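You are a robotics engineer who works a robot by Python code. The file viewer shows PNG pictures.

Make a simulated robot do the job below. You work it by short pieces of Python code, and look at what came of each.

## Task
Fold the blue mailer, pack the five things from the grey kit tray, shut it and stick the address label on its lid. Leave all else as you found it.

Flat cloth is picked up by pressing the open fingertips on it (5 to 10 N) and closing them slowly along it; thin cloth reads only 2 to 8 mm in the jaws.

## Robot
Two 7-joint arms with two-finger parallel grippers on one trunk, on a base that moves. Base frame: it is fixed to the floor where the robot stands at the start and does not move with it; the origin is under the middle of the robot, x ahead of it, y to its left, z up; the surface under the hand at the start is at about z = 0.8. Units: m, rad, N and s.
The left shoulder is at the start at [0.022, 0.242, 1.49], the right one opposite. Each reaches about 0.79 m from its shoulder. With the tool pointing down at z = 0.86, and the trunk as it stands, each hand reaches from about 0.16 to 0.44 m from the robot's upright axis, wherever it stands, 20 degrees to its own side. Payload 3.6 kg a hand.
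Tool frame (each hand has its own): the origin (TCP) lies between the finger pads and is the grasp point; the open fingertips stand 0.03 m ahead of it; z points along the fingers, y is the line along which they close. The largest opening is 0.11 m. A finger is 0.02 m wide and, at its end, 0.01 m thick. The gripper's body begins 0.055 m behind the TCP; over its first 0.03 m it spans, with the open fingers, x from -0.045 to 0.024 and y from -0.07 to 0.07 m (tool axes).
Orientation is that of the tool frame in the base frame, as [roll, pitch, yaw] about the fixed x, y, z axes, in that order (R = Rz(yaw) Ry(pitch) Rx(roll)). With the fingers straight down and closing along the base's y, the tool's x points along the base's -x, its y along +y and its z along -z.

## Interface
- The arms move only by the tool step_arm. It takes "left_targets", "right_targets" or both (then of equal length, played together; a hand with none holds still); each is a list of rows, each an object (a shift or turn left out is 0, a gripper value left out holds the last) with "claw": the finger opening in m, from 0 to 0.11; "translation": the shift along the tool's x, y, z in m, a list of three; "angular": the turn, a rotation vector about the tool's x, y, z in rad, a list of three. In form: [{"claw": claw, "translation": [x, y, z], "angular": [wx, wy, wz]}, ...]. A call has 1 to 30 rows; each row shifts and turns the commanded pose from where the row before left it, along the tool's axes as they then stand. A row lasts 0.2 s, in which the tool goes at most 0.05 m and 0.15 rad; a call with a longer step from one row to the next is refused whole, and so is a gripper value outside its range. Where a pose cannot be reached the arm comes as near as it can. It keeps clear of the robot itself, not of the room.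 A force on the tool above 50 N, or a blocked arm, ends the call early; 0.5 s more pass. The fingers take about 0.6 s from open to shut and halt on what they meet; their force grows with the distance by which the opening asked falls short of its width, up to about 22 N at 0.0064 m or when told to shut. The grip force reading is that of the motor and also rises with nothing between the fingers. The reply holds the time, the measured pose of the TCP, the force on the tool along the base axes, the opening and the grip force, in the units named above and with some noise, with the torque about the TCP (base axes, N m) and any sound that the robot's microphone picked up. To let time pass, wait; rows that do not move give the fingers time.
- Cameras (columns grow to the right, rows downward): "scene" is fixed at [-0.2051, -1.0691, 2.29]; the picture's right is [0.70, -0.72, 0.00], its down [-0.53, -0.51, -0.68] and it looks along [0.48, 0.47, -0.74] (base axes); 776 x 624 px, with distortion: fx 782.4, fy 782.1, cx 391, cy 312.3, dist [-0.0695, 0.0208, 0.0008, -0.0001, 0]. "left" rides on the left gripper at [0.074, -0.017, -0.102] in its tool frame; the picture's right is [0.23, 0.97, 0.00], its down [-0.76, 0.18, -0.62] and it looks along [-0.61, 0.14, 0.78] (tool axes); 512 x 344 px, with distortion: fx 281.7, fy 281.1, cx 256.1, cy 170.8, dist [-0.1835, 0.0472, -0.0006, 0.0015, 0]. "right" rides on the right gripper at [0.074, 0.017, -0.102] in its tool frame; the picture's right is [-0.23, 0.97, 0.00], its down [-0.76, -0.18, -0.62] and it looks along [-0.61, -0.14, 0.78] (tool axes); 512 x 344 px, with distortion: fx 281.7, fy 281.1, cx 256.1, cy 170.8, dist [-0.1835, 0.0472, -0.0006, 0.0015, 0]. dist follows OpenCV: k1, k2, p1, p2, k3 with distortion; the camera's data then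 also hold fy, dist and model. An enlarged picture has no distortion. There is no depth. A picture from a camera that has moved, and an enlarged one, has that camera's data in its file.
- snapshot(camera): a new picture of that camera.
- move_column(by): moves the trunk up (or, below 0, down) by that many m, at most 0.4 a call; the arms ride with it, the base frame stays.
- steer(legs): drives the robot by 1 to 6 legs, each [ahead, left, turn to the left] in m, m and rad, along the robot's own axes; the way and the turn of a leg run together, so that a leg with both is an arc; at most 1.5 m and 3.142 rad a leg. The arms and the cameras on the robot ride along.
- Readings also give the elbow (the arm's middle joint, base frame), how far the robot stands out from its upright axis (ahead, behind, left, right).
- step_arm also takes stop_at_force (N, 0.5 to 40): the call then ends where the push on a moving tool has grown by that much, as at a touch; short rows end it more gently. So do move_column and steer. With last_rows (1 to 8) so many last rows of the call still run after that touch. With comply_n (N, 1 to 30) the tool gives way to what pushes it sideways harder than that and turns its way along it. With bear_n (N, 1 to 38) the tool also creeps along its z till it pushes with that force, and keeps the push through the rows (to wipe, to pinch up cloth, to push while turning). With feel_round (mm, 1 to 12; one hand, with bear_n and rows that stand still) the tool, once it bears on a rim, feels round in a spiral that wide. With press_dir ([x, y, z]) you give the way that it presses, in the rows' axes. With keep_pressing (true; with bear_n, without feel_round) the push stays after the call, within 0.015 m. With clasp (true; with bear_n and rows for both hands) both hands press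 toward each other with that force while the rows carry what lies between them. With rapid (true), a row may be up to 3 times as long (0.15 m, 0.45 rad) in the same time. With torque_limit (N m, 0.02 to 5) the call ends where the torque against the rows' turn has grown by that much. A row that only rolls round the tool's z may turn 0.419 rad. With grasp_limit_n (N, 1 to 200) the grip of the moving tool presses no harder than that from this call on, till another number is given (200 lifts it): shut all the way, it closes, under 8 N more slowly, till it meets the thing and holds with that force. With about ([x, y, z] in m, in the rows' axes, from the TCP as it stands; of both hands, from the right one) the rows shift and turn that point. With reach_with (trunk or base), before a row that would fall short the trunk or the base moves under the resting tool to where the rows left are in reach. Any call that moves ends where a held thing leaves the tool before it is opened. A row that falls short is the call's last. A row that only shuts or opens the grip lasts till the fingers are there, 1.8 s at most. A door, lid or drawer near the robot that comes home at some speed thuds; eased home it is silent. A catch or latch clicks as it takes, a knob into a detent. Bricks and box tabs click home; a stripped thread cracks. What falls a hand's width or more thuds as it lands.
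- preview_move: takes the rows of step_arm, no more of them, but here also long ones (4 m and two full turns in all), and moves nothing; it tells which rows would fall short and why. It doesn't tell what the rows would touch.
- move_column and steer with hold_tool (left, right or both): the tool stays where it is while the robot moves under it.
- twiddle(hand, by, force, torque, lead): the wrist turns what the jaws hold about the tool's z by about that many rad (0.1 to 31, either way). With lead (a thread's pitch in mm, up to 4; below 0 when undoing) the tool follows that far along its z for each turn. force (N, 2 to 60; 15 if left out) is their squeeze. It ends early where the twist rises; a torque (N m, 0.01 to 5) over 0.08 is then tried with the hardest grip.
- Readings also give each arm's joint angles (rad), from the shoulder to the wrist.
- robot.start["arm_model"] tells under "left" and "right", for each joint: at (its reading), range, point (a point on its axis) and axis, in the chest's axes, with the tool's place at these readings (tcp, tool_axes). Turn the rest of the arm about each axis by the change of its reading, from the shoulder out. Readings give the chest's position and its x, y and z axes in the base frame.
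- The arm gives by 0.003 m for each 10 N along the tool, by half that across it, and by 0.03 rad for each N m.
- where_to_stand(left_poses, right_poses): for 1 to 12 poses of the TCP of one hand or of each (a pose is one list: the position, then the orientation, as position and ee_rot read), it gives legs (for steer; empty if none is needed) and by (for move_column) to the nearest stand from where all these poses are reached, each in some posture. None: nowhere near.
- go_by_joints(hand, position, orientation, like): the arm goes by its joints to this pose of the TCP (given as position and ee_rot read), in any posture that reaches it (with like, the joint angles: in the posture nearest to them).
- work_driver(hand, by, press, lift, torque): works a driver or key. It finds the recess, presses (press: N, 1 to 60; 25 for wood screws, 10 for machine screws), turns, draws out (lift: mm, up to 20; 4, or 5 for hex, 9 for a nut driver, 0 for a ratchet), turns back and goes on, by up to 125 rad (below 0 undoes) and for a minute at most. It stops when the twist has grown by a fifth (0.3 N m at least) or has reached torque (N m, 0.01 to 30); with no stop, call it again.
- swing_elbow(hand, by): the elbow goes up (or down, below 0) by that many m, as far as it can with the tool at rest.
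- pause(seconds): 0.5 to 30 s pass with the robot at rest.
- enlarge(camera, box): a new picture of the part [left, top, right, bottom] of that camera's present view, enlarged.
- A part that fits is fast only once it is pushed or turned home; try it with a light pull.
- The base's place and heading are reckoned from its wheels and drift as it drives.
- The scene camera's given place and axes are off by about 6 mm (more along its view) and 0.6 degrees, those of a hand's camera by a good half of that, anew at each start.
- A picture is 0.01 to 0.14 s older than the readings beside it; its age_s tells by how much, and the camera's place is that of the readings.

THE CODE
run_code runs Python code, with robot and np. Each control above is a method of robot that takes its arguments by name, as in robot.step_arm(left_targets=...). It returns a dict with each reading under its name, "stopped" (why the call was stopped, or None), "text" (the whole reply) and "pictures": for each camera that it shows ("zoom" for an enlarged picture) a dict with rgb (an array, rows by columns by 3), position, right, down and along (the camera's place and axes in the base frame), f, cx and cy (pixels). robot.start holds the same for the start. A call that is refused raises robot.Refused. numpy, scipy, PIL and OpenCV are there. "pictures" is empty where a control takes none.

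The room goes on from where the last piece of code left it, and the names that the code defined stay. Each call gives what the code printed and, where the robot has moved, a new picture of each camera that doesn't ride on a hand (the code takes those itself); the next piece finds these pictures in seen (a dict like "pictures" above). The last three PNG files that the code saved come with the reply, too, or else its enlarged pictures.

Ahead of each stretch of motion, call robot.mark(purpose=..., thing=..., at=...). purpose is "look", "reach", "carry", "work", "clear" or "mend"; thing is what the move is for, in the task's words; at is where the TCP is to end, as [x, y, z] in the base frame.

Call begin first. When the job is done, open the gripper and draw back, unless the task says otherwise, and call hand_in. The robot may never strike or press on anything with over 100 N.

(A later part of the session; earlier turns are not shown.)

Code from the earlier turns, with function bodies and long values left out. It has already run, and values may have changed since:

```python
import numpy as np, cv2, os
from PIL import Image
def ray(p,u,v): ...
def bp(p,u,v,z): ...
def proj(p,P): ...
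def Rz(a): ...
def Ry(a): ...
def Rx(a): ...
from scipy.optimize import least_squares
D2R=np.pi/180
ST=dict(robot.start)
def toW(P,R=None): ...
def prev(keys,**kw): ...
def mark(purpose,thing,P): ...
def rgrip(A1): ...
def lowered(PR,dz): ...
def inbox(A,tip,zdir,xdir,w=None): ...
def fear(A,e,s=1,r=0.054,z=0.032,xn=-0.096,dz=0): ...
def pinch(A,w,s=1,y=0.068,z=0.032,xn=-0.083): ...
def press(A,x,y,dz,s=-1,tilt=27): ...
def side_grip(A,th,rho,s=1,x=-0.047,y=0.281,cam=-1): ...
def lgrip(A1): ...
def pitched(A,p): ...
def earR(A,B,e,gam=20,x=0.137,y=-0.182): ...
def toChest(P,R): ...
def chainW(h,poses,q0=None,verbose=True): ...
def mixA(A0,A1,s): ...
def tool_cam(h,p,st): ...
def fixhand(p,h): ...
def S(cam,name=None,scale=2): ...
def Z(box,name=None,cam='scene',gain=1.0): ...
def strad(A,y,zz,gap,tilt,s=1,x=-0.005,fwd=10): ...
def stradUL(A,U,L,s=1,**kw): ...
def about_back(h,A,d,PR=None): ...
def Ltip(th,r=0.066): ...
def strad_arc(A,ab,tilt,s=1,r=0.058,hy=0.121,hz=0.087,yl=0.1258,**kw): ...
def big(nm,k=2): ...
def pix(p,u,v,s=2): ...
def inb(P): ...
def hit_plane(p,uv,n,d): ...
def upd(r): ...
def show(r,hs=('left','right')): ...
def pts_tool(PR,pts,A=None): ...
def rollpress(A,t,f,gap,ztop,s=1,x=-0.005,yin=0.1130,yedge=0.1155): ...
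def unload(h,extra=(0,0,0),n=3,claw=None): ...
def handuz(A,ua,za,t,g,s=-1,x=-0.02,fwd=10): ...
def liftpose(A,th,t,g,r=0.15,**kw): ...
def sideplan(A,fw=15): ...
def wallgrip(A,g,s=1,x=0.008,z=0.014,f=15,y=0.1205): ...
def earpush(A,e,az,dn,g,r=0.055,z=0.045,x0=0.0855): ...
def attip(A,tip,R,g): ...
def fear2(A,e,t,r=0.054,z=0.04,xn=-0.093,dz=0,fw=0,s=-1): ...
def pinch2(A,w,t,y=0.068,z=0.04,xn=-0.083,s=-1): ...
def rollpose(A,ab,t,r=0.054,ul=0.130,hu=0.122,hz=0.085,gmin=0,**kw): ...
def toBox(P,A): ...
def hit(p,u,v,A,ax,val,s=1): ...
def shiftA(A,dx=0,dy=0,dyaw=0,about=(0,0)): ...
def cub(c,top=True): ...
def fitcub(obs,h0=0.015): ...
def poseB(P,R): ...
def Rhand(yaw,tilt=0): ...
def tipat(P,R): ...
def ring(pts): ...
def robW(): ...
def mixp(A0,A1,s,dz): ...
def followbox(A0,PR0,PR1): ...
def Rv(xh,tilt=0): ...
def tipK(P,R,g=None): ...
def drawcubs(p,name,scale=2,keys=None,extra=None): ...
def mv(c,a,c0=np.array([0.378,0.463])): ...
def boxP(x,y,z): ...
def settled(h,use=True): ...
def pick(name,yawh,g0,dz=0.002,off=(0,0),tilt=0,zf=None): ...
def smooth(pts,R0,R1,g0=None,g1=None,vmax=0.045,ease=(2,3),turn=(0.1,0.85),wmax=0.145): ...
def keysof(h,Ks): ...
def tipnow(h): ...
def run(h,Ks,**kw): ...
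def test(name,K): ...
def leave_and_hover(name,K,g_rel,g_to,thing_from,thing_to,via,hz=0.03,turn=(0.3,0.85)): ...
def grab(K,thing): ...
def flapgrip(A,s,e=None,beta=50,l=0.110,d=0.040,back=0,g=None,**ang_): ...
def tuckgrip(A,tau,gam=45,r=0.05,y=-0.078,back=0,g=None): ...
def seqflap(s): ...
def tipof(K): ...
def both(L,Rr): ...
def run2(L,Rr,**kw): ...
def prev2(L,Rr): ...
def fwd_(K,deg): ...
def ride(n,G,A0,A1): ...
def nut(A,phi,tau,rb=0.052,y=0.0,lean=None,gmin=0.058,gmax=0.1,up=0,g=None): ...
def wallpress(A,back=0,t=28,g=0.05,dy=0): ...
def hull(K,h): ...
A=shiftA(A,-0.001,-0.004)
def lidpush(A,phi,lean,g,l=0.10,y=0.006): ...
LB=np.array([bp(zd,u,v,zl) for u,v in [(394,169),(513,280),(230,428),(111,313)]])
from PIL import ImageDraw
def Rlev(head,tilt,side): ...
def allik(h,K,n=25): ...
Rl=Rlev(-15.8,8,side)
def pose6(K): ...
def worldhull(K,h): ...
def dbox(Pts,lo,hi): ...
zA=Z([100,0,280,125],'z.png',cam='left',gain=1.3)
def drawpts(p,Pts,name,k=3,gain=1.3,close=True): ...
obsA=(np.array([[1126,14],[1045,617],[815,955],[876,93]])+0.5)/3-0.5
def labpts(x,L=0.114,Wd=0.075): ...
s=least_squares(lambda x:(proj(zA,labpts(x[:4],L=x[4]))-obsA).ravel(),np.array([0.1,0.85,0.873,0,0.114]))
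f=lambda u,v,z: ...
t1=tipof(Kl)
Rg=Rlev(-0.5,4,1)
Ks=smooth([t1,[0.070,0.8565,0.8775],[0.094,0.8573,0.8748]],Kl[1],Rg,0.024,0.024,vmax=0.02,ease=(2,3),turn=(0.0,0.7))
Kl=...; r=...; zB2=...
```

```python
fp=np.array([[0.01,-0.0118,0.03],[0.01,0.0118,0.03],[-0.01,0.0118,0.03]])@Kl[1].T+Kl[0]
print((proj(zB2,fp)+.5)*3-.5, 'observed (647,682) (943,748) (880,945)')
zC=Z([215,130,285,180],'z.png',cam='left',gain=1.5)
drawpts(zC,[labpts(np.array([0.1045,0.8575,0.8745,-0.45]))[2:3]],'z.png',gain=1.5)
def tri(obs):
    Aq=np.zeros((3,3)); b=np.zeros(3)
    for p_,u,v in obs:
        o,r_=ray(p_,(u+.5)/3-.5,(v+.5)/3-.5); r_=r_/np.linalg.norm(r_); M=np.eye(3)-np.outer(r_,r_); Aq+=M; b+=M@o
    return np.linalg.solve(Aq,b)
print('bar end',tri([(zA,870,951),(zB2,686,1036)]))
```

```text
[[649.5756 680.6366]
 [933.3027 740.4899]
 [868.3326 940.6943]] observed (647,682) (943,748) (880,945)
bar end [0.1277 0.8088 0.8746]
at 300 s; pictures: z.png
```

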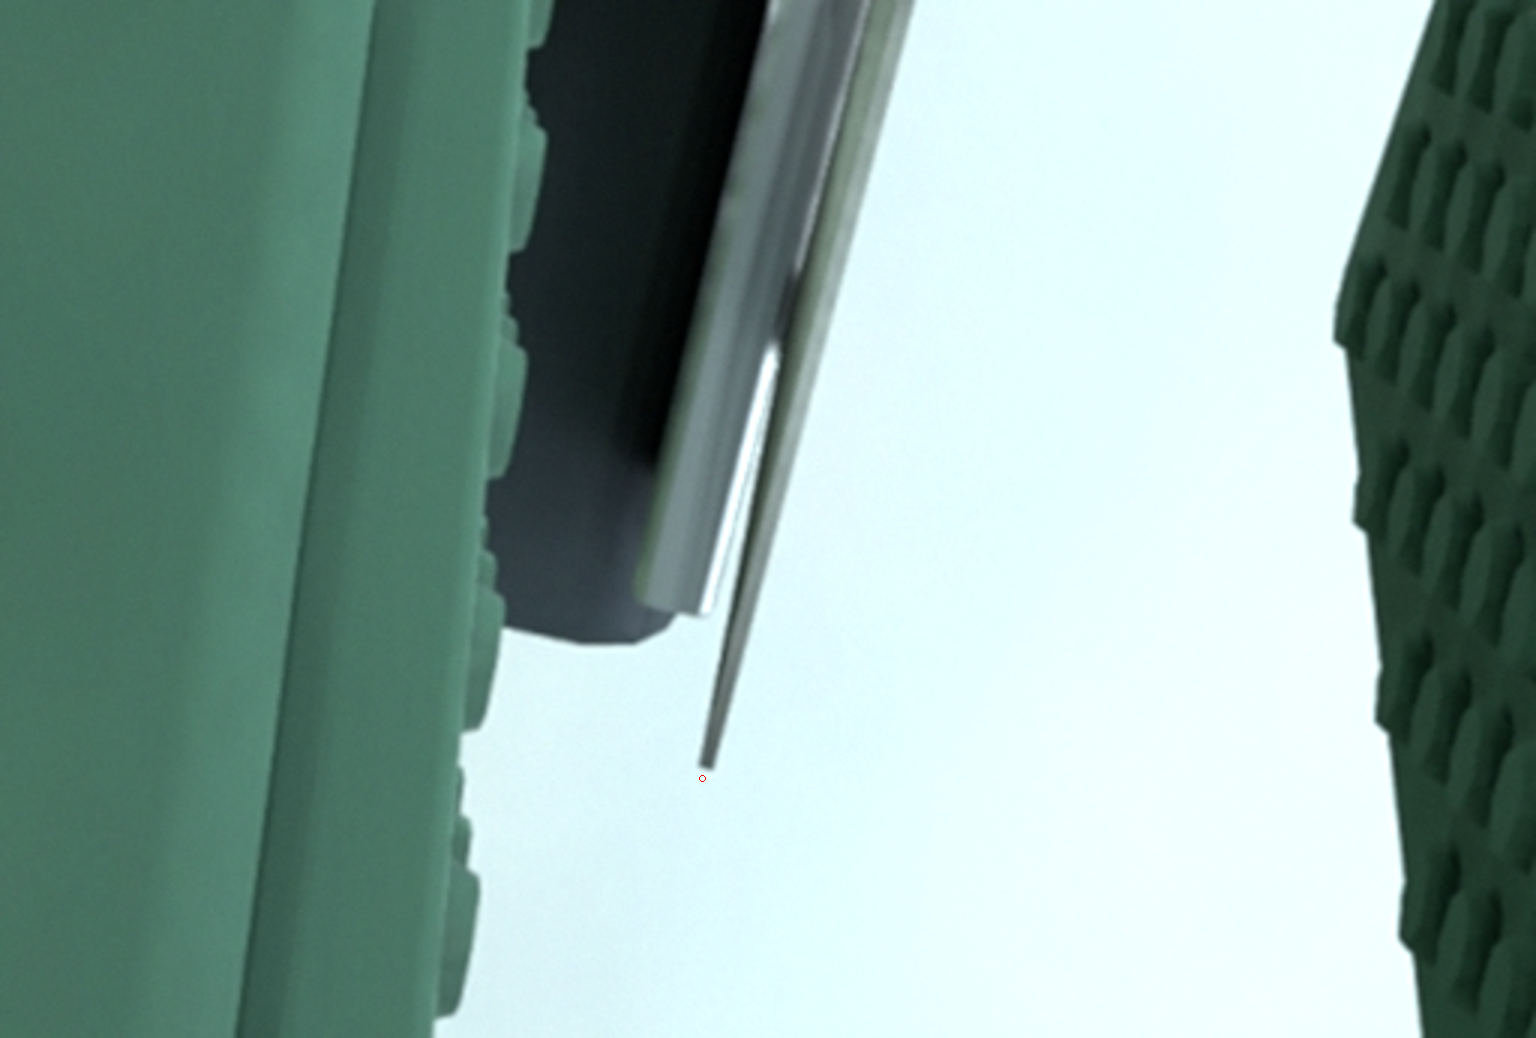

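```python
Kl=settled('left')
Kg=tipK([0.1222,0.8574,0.8745],Rg)
Ks=[tipK([0.104,0.8575,0.8748],Rg,0.022),tipK([0.115,0.8574,0.8746],Rg,0.018),tipK([0.1205,0.8574,0.8745],Rg,0.014),Kg+(0.010,),Kg+(0.004,),Kg+(0.0,),Kg+(0.0,),Kg+(0.0,)]
r=run('left',Ks,track=True)
pl=S('left','l0.png')
zD=Z([170,10,350,200],'z.png',cam='left',gain=1.5); big('z.png',2)
print(settled('left',use=False))
```

```text
t 302.3 stopped: None
  left p [0.0917 0.8574 0.8779] z [ 1.   -0.01 -0.06] F [-2.1 -0.7  6.4] T [ 0.06 -0.34  0.07] gap 0.0 g 22.3 q [-0.35  1.3  -1.51  1.23 -0.38 -2.36  2.63]
(array([0.0921, 0.8573, 0.8777]), array([[ 0.0127,  0.0621,  0.998 ],
       [ 0.9999,  0.0009, -0.0127],
       [-0.0017,  0.9981, -0.0621]]))
at 302 s; pictures: scene, l0.png, z.png
```

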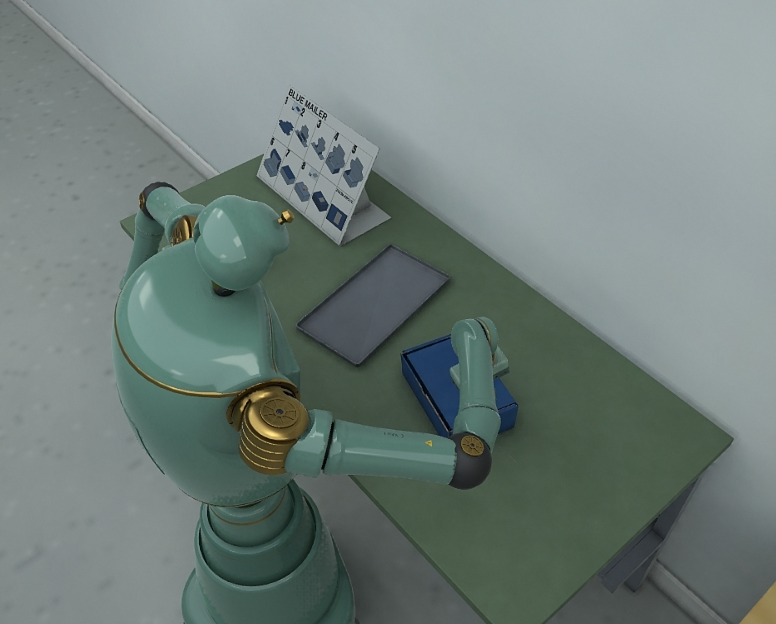

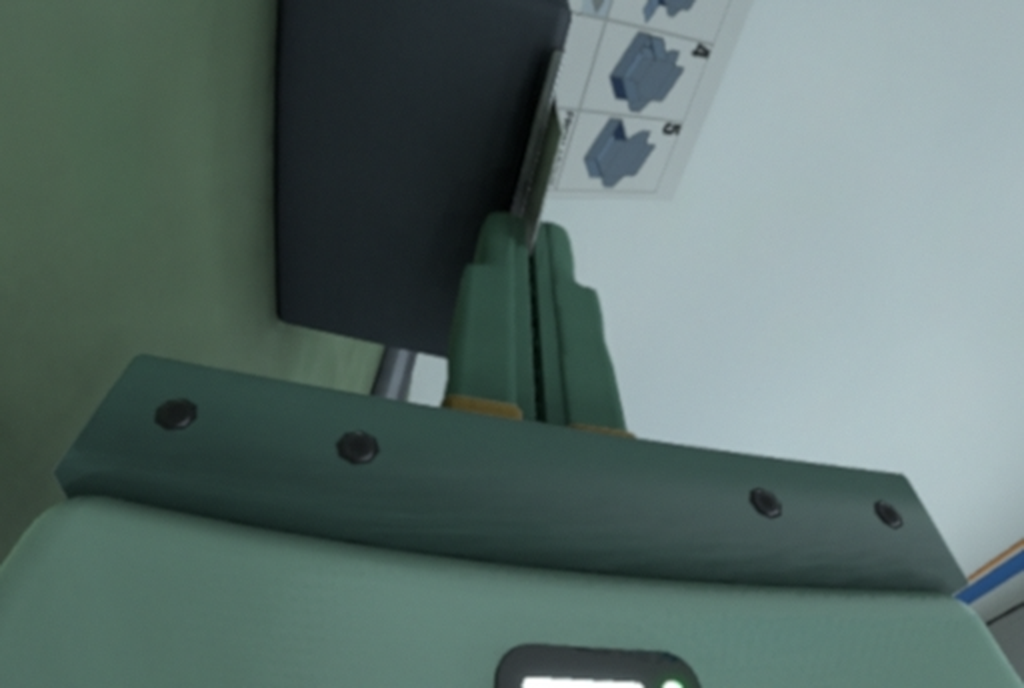

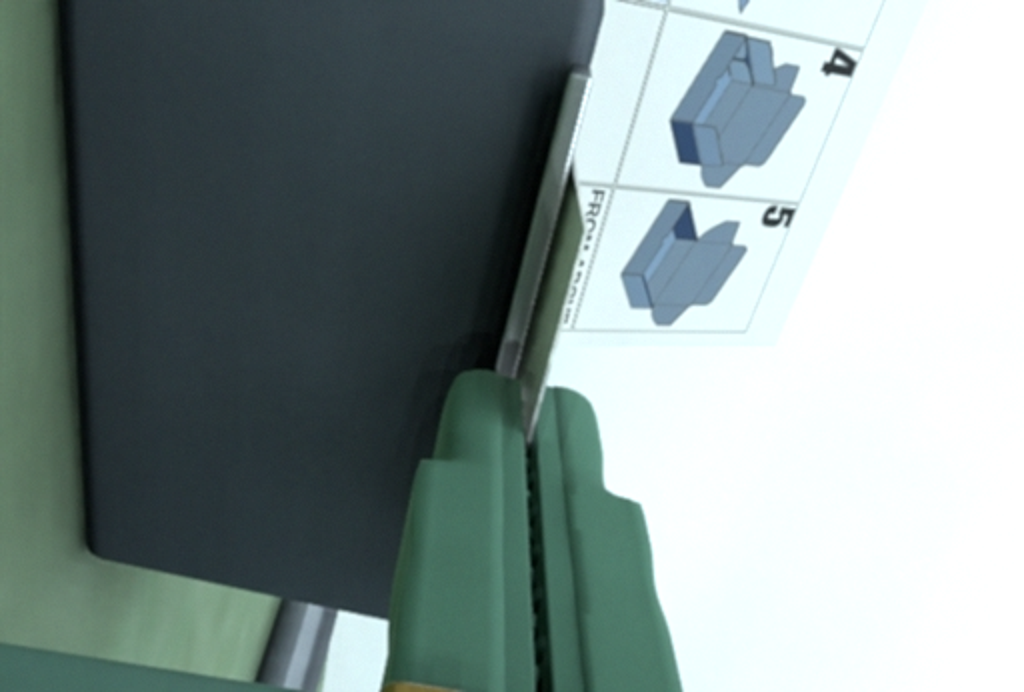

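```python
Ks=[tipK([0.1215,0.8574,0.880],Rg),tipK([0.120,0.8574,0.888],Rg),tipK([0.118,0.857,0.900],Rg)]
mark('work','address label',Ks[-1][0])
r=run('left',Ks,stop_at_force=12)
pl=S('left','l0.png')
zD=Z([150,0,350,200],'z.png',cam='left',gain=1.5); big('z.png',2)
print(settled('left',use=False))
```

```text
t 303.7 stopped: None
  left p [0.0893 0.8567 0.9021] z [ 1.   -0.01 -0.07] F [ 1.6 -0.   0.5] T [0.01 0.02 0.  ] gap 0.0 g 21.5 q [-0.4   1.38 -1.49  1.35 -0.35 -2.41  2.66]
(array([0.0898, 0.8576, 0.9001]), array([[ 0.0126,  0.0718,  0.9973],
       [ 0.9999,  0.0045, -0.013 ],
       [-0.0054,  0.9974, -0.0718]]))
at 304 s; pictures: scene, l0.png, z.png
```

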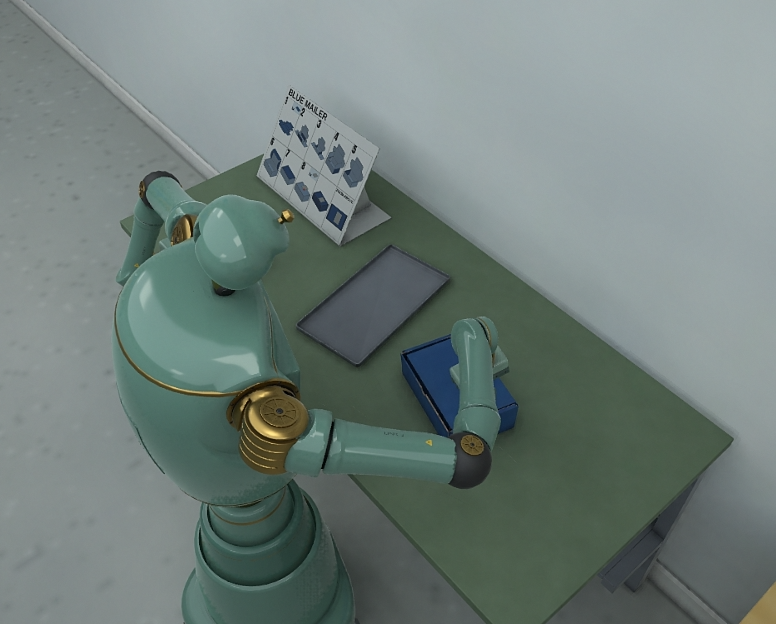

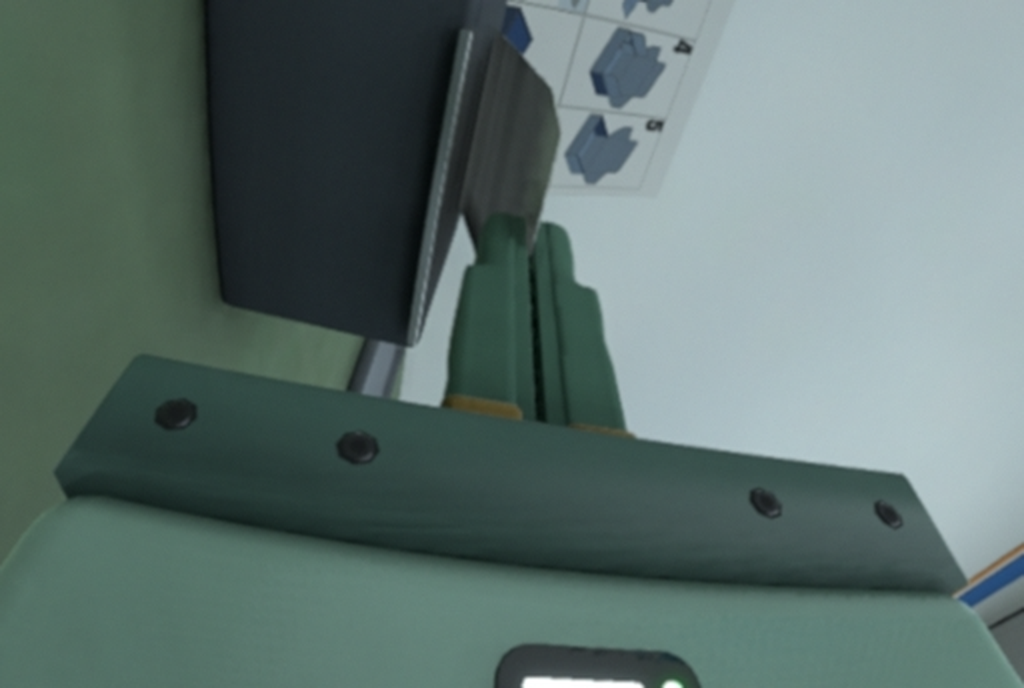

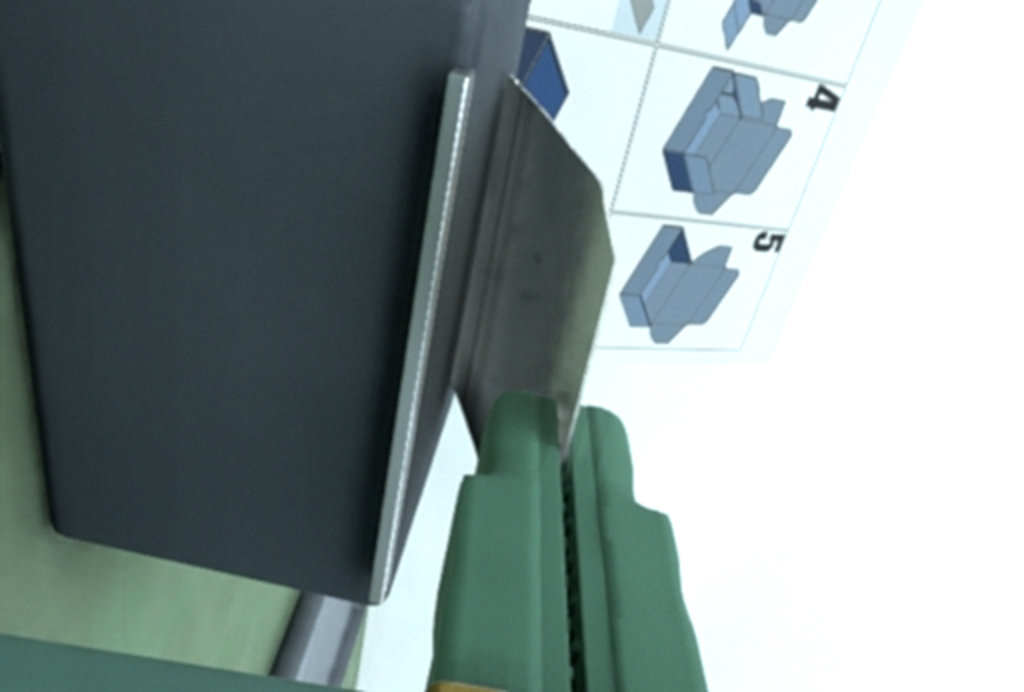

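```python
def hitplane(p_,u,v,n,d,k=2):
    o,r_=ray(p_,(u+.5)/k-.5,(v+.5)/k-.5); n=np.array(n,float); return o+r_*(d-o@n)/(r_@n)
zE=Z([235,5,300,80],'z.png',cam='left',gain=1.6); big('z.png',3)
for u,v in [(612,262),(600,183),(555,121),(515,76)]:
    print(hitplane(zD,u,v,[0,1,0],0.8948))
print('right edge',hitplane(zD,456,388,[0,1,0],0.8195),hitplane(zD,480,455,[0,1,0],0.8195))
print('dispenser bottom', bp(zD,57/2,525/2,0.8), 'before', bp(zB2,88/3,905/3,0.8))
```

```text
[0.1052 0.8948 0.8985]
[0.1429 0.8948 0.8962]
[0.1801 0.8948 0.8865]
[0.2152 0.8948 0.8752]
right edge [0.2098 0.8195 0.8756] [0.1781 0.8195 0.8863]
dispenser bottom [0.1414 0.7988 0.8   ] before [0.143  0.7973 0.8   ]
at 304 s; pictures: z.png
```

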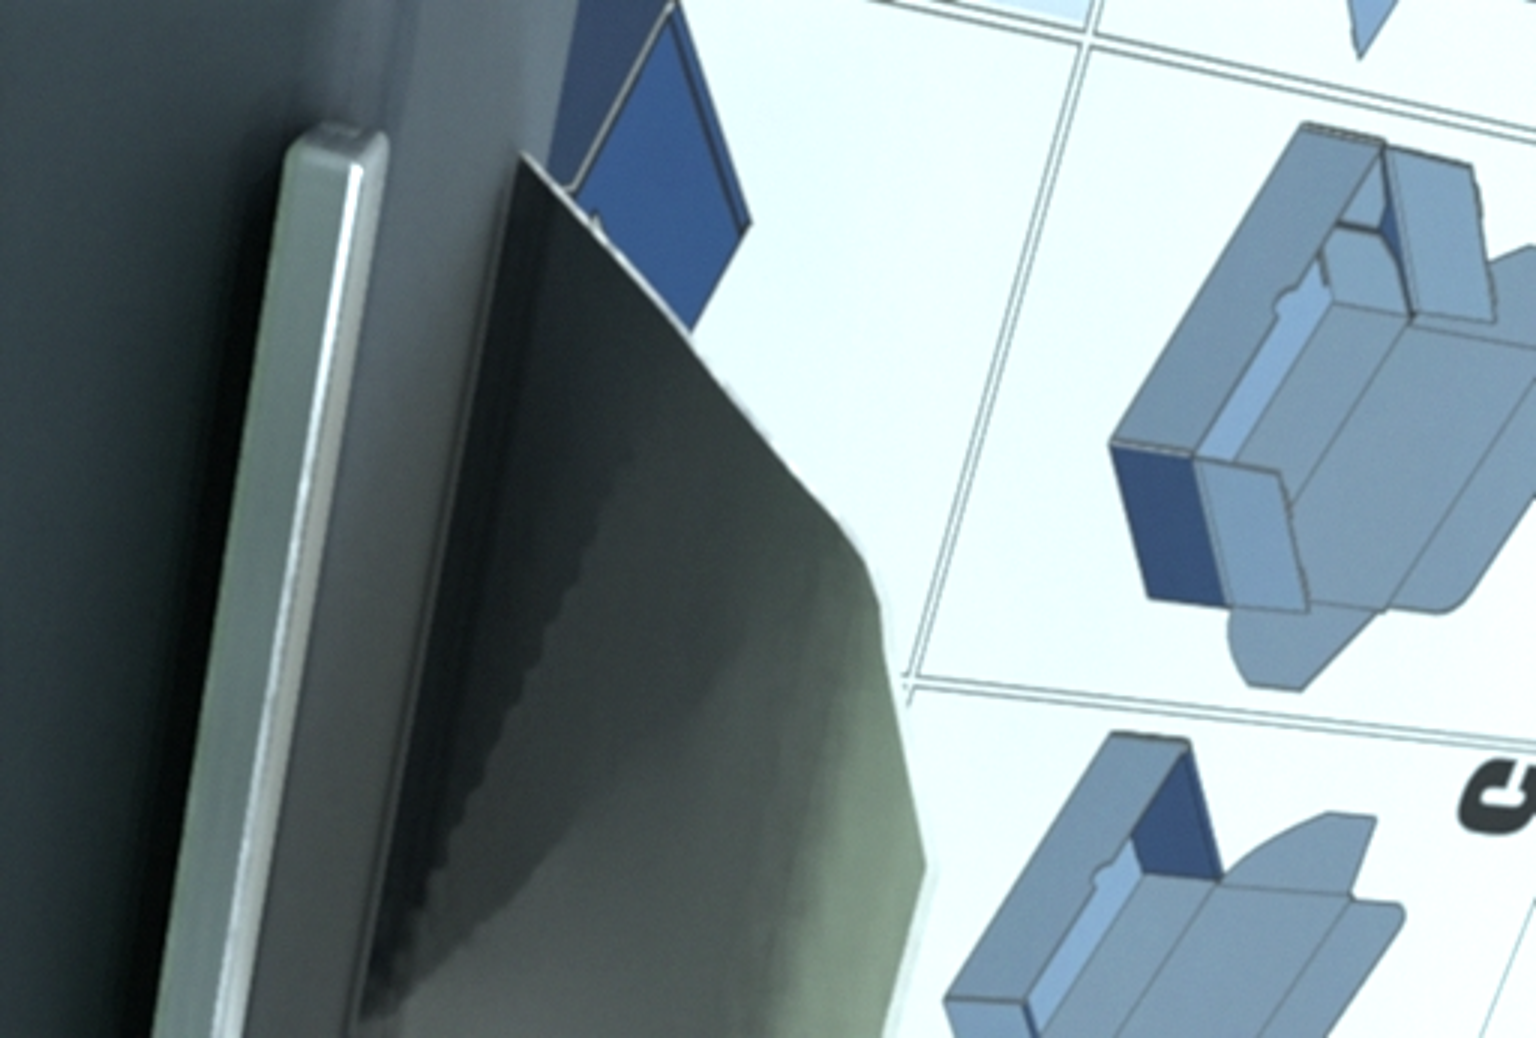

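```python
Kl=settled('left'); t1=tipof(Kl)
Rc_=Rlev(-1,5,1)
Ks=smooth([t1,[0.122,0.857,0.94],[0.135,0.838,0.972]],Kl[1],Rc_,vmax=0.02,ease=(2,2),turn=(0.3,1.0))
r=prev(keysof('left',Ks),v=0.0499,w=0.1499)
mark('carry','address label',tipK(boxP(-0.036,-0.021,0.10),Rl)[0])
r=run('left',Ks)
pl=S('left','l0.png')
Kl=settled('left'); print(Kl)
zD=Z([130,0,350,200],'z.png',cam='left',gain=1.5); big('z.png',2)
```

```text
rows 7 | every row is in reach
t 305.6 stopped: None
  left p [0.1041 0.8393 0.9765] z [ 1.   -0.01 -0.09] F [-0.1  0.1 -0.4] T [-0.01  0.03  0.01] gap 0.0 g 21.9 q [-0.49  1.65 -1.47  1.7  -0.22 -2.58  2.71]
(array([0.1042, 0.8382, 0.9767]), array([[ 0.0125,  0.0842,  0.9964],
       [ 0.9999, -0.0019, -0.0124],
       [ 0.0009,  0.9964, -0.0842]]))
at 306 s; pictures: scene, l0.png, z.png
```

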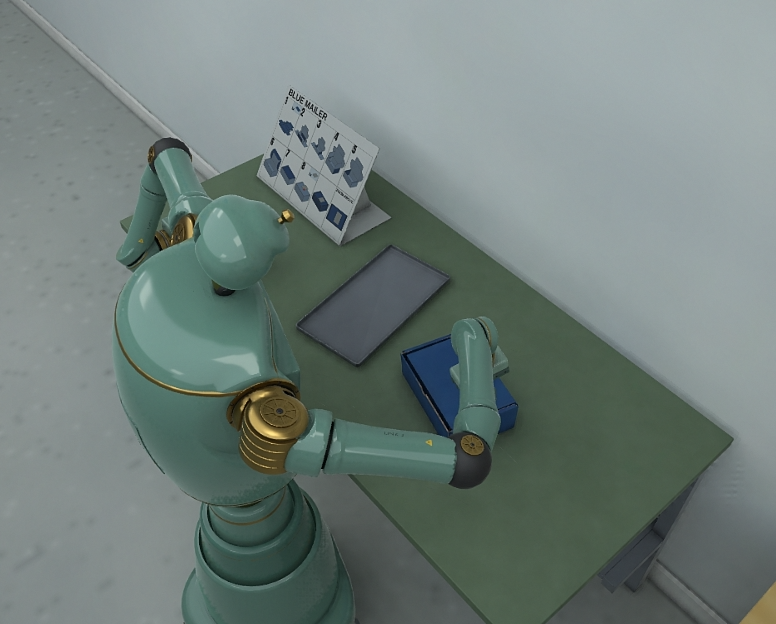

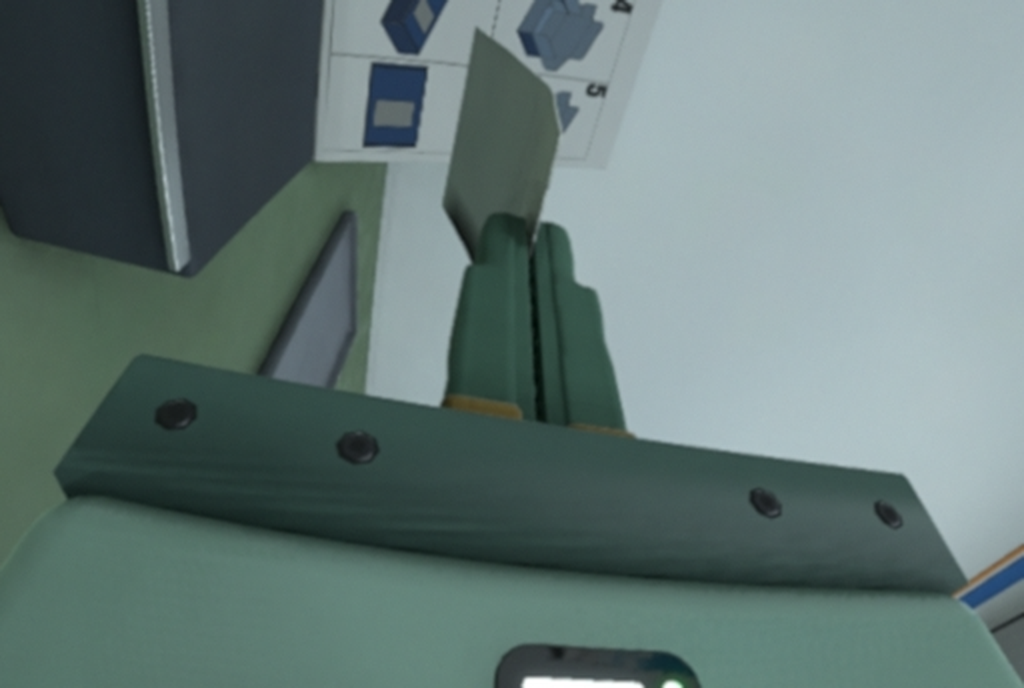

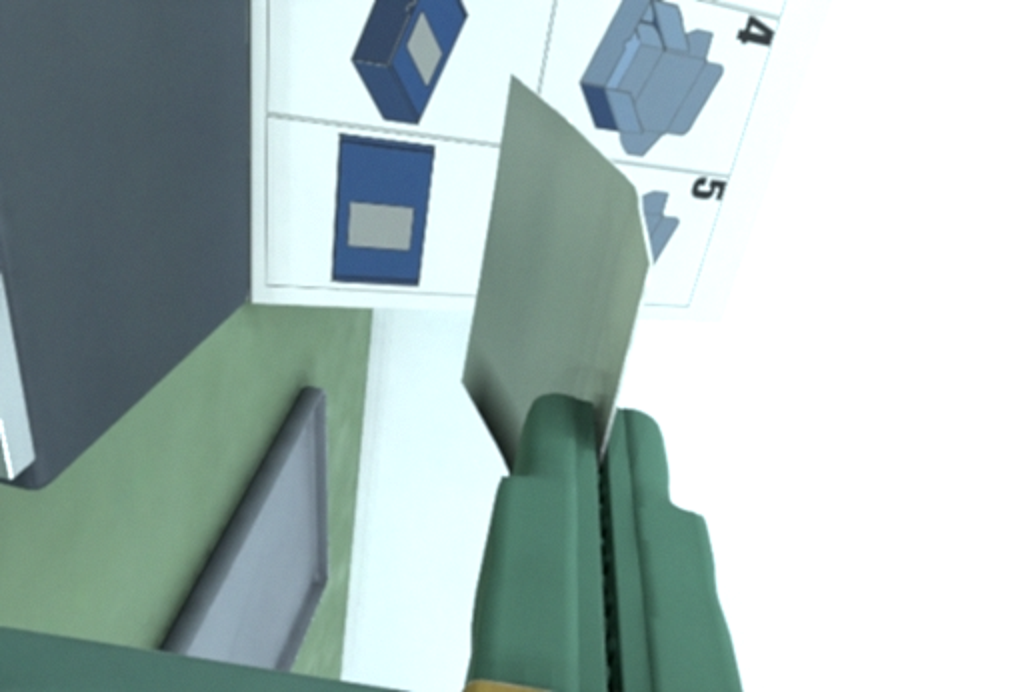

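```python
def labtool(x,seg=0.038,Wd=0.075):
    # x: side offset (tool x), near edge z (tool), yaw about tool y, bend1, bend2
    a1,a2=x[3]*D2R,(x[3]+x[4])*D2R
    c=[np.array([0,0,0.]),np.array([0,0,seg])]; c.append(c[-1]+seg*np.array([0,-np.sin(a1),np.cos(a1)])); c.append(c[-1]+seg*np.array([0,-np.sin(a2),np.cos(a2)]))
    c=np.array(c); Lf=c+[Wd/2,0,0]; Rt_=c-[Wd/2,0,0]
    T=lambda P: P@Ry(x[2]*D2R).T+[x[0],0,x[1]]
    return T(Lf),T(Rt_)
ob=(np.array([[649,264],[637,187],[513,74],[462,381]])+.5)/2-.5
def res(x):
    Lf,Rt_=labtool(x); P=np.array([Lf[0],Lf[1],Lf[3],Rt_[3]])@Kl[1].T+Kl[0]
    return np.r_[(proj(zD,P)-ob).ravel(),(x[1]-0.0138)*500,(x[4]-5)*0.1]
s=least_squares(res,[0,0.013,0,14,5]); XL=s.x; print(XL,np.round(s.fun,1)); print(labtool(XL))
pr=S('right','r0.png')
zR=Z([150,0,430,210],'z.png',cam='right',gain=1.8)
lidc=[boxP(-0.073,-0.112,0.082),boxP(0.085,-0.112,0.082),boxP(0.085,0.112,0.082),boxP(-0.073,0.112,0.082)]
drawpts(zR,[lidc],'z.png',gain=1.0)
zS=Z([380,310,530,460],'z1.png',gain=1.3); drawpts(zS,[lidc],'z1.png',k=2,gain=1.3)
```

```text
[ 0.0005  0.0142  0.3507 15.9194  6.2005] [ 1.3  0.2 -0.6 -0.1 -0.5  0.5  0.6 -0.6  0.2  0.1]
(array([[ 0.038 ,  0.    ,  0.014 ],
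       [ 0.0382,  0.    ,  0.052 ],
       [ 0.0384, -0.0104,  0.0885],
       [ 0.0386, -0.0247,  0.1238]]), array([[-0.037 ,  0.    ,  0.0145],
       [-0.0368,  0.    ,  0.0525],
       [-0.0366, -0.0104,  0.089 ],
       [-0.0364, -0.0247,  0.1242]]))
at 306 s; pictures: r0.png, z.png, z1.png
```

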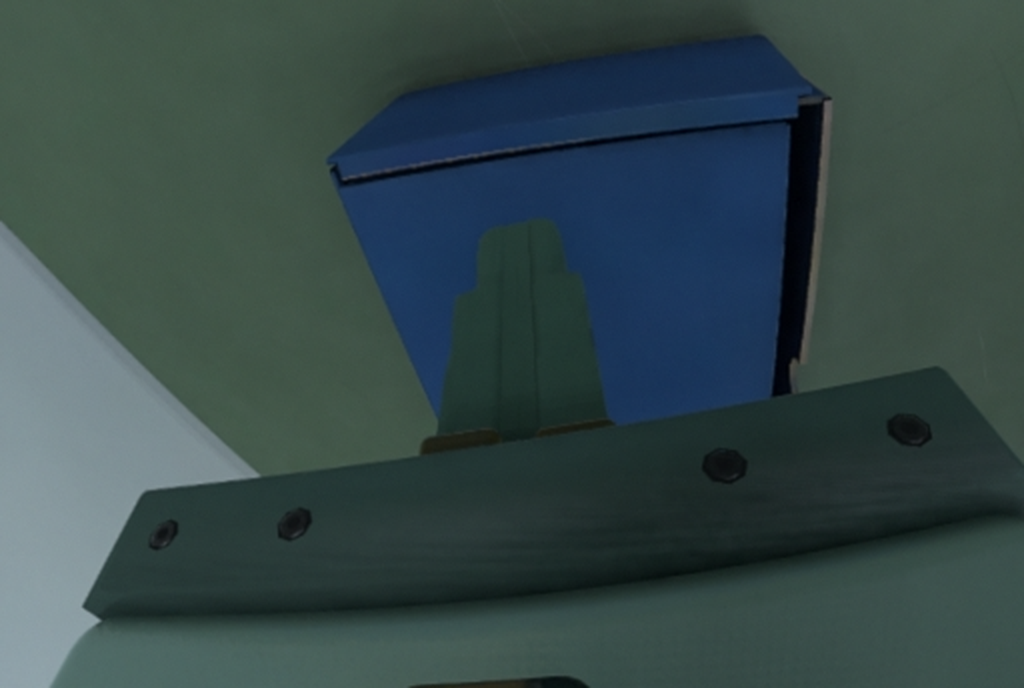

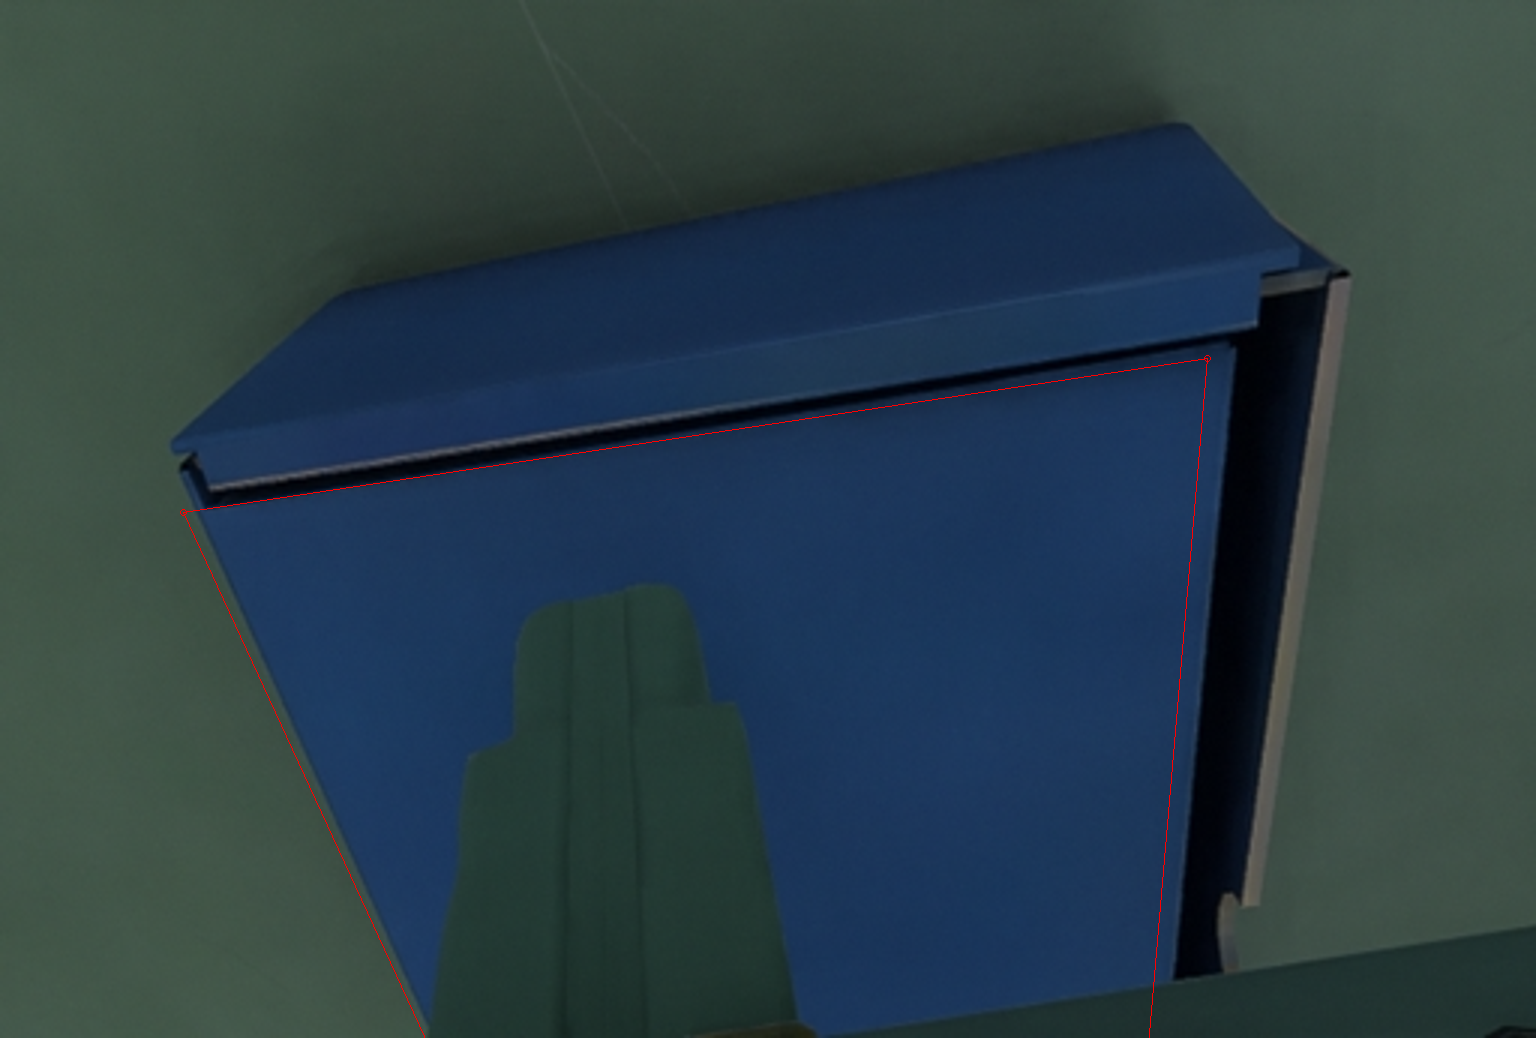

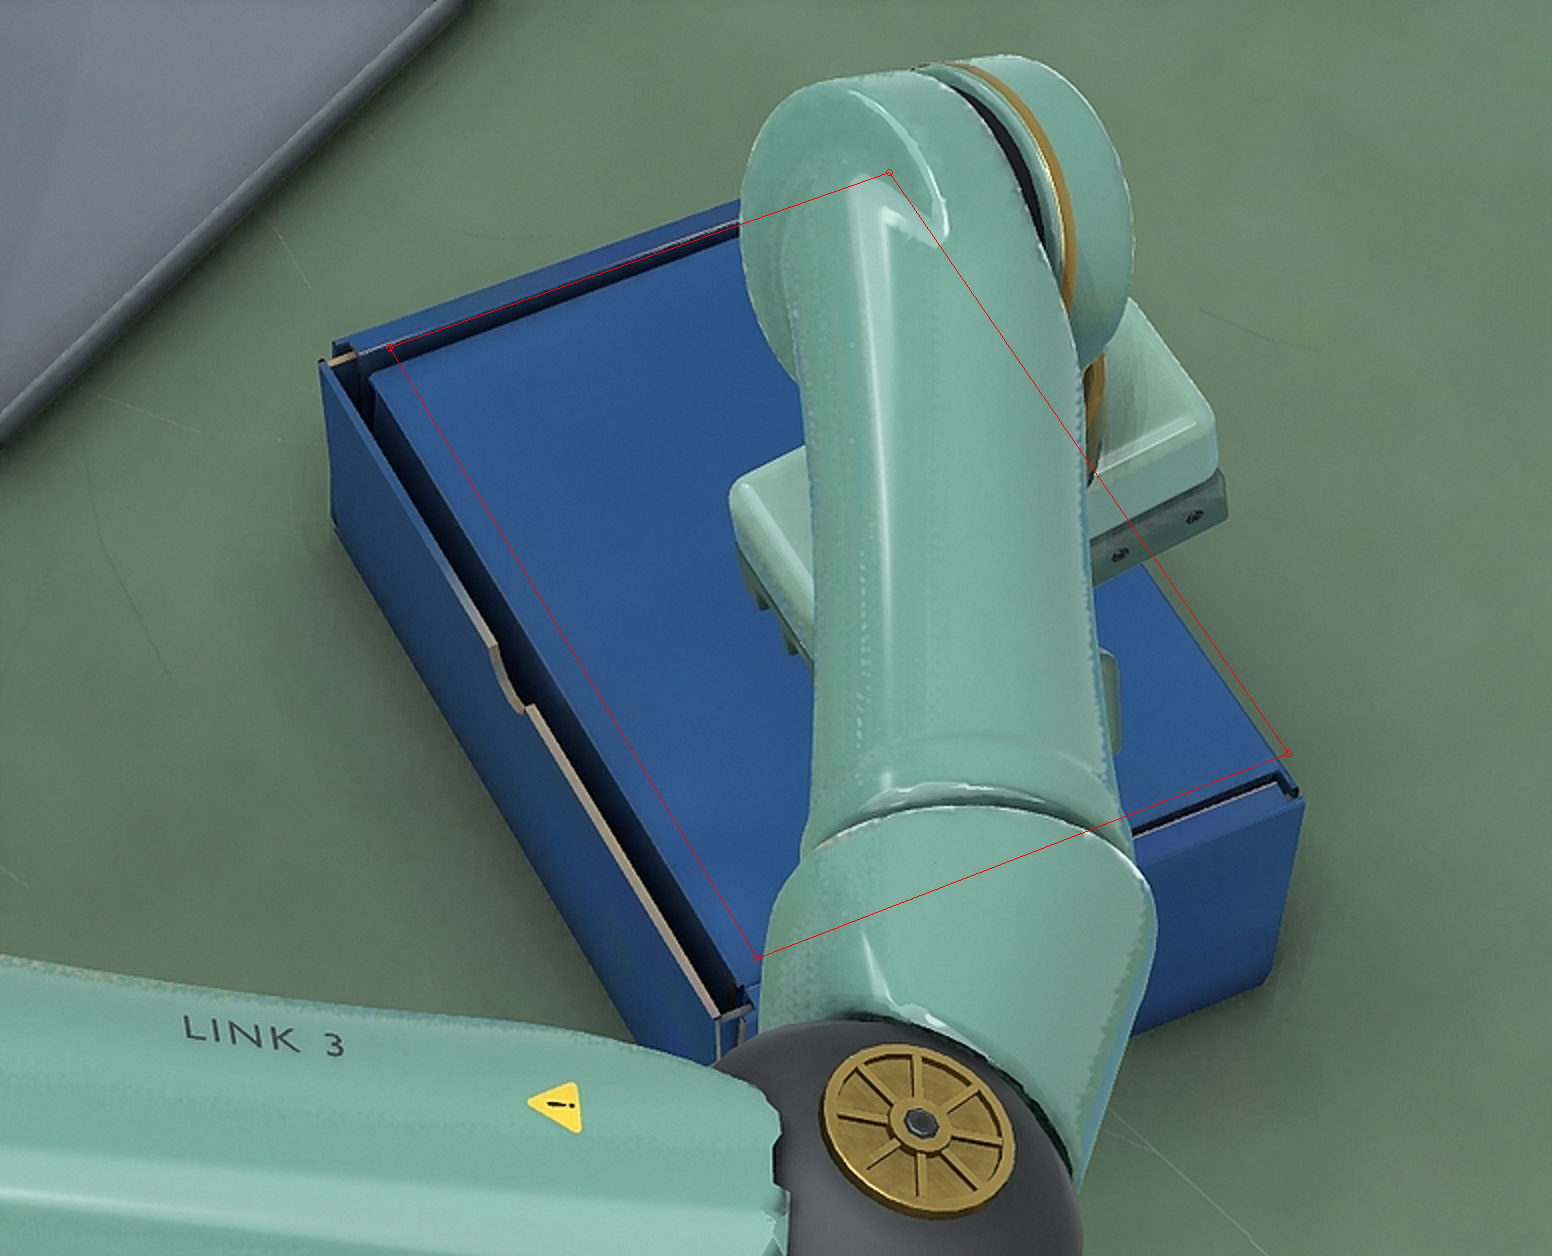

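```python
Kl=settled('left'); t1=tipof(Kl)
Rlay=Rlev(-16.1,13,1)
hov=boxP(-0.027,-0.0225,0.139)
Ks=smooth([t1,[0.27,0.66,0.978],[0.365,0.42,0.972],[0.325,0.2,0.958],hov],Kl[1],Rlay,vmax=0.045,ease=(3,4),turn=(0.1,0.75))
def labW(K):
    Lf,Rt_=labtool(XL); return np.r_[Lf,Rt_]@K[1].T+K[0]
for K in Ks:
    H=np.r_[worldhull(K,'left'),labW(K)]; Hb=np.array([toBox(h,A) for h in H])
    print(np.round(tipof(K),3),'box %.3f'%dbox(Hb,[-0.09,-0.126,0],[0.085,0.126,0.084]),'disp %.3f'%dbox(H,[0.125,0.795,0.8],[0.25,0.92,0.876]),'sign %.3f'%dbox(H,[0.42,0.70,0.8],[0.7,1.15,1.2]))
print(np.round([toBox(h,A) for h in labW(Ks[-1])],4))
Kf=tipK(boxP(-0.0375,-0.0225,0.0965),Rlay)
r=prev(keysof('left',Ks+[Kf,tipK(boxP(-0.08,-0.0225,0.106),Rlay)]),v=0.0499,w=0.1499)
if 'every row is in reach' in r['text']:
    mark('carry','address label',Kf[0])
    r=run('left',Ks)
    print(toW(ST['left_elbow']))
    Kl=settled('left'); print(toBox(tipof(Kl),A))
    pl=S('left'); pr=S('right')
    lw=labW(Kl); poly=list(lw[:4])+list(lw[4:][::-1])
    lidc=[boxP(-0.0765,-0.1135,0.082),boxP(0.081,-0.1135,0.082),boxP(0.081,0.1135,0.082),boxP(-0.0765,0.1135,0.082)]
    tgt=[boxP(-0.055,-0.0595,0.082),boxP(0.059,-0.0595,0.082),boxP(0.059,0.0155,0.082),boxP(-0.055,0.0155,0.082)]
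    zL=Z([40,0,340,200],cam='left',gain=1.5); drawpts(zL,[poly,lidc,tgt],'l0.png',gain=1.5)
    zR=Z([150,0,450,240],cam='right',gain=1.5); drawpts(zR,[poly,lidc,tgt],'r0.png',gain=1.5)
    zS=Z([360,300,530,460],'z1.png',gain=1.3)
```

```text
[0.141 0.829 0.974] box 0.537 disp 0.066 sign 0.187
[0.154 0.811 0.975] box 0.519 disp 0.065 sign 0.174
[0.175 0.785 0.975] box 0.492 disp 0.054 sign 0.154
[0.201 0.75  0.976] box 0.456 disp 0.043 sign 0.126
[0.228 0.714 0.977] box 0.422 disp 0.064 sign 0.099
[0.255 0.679 0.977] box 0.389 disp 0.083 sign 0.072
[0.277 0.64  0.977] box 0.354 disp 0.098 sign 0.058
[0.294 0.599 0.976] box 0.317 disp 0.124 sign 0.080
[0.31  0.558 0.975] box 0.281 disp 0.154 sign 0.117
[0.327 0.517 0.974] box 0.244 disp 0.186 sign 0.157
[0.343 0.476 0.973] box 0.206 disp 0.221 sign 0.197
[0.357 0.434 0.972] box 0.169 disp 0.257 sign 0.219
[0.359 0.39  0.97 ] box 0.126 disp 0.296 sign 0.247
[0.352 0.346 0.967] box 0.082 disp 0.335 sign 0.284
[0.344 0.302 0.965] box 0.043 disp 0.374 sign 0.322
[0.336 0.259 0.962] box 0.030 disp 0.416 sign 0.363
[0.327 0.215 0.959] box 0.027 disp 0.457 sign 0.406
[0.314 0.173 0.953] box 0.022 disp 0.498 sign 0.450
[0.301 0.141 0.948] box 0.017 disp 0.529 sign 0.484
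[0.292 0.118 0.944] box 0.013 disp 0.551 sign 0.509
[0.287 0.104 0.942] box 0.011 disp 0.565 sign 0.524
[0.284 0.099 0.941] box 0.010 disp 0.570 sign 0.530
[[-0.0424  0.0156  0.1426]
 [-0.0053  0.0156  0.134 ]
 [ 0.0279  0.0156  0.1157]
 [ 0.059   0.0156  0.0938]
 [-0.0423 -0.0594  0.1425]
 [-0.0053 -0.0594  0.1339]
 [ 0.0279 -0.0594  0.1156]
 [ 0.059  -0.0594  0.0937]]
rows 24 | every row is in reach
t 310.5 stopped: None
  left p [0.2515 0.1042 0.9447] z [ 0.94 -0.27 -0.22] F [0.  0.5 0.4] T [ 0.03  0.01 -0.04] gap 0.0 g 21.9 q [ 0.34  0.01 -1.08  1.68 -0.6  -1.44  0.09]
[0.0249 0.439  0.9538]
[-0.0301 -0.026   0.1356]
at 311 s; pictures: scene, l0.png, r0.png, z1.png
```

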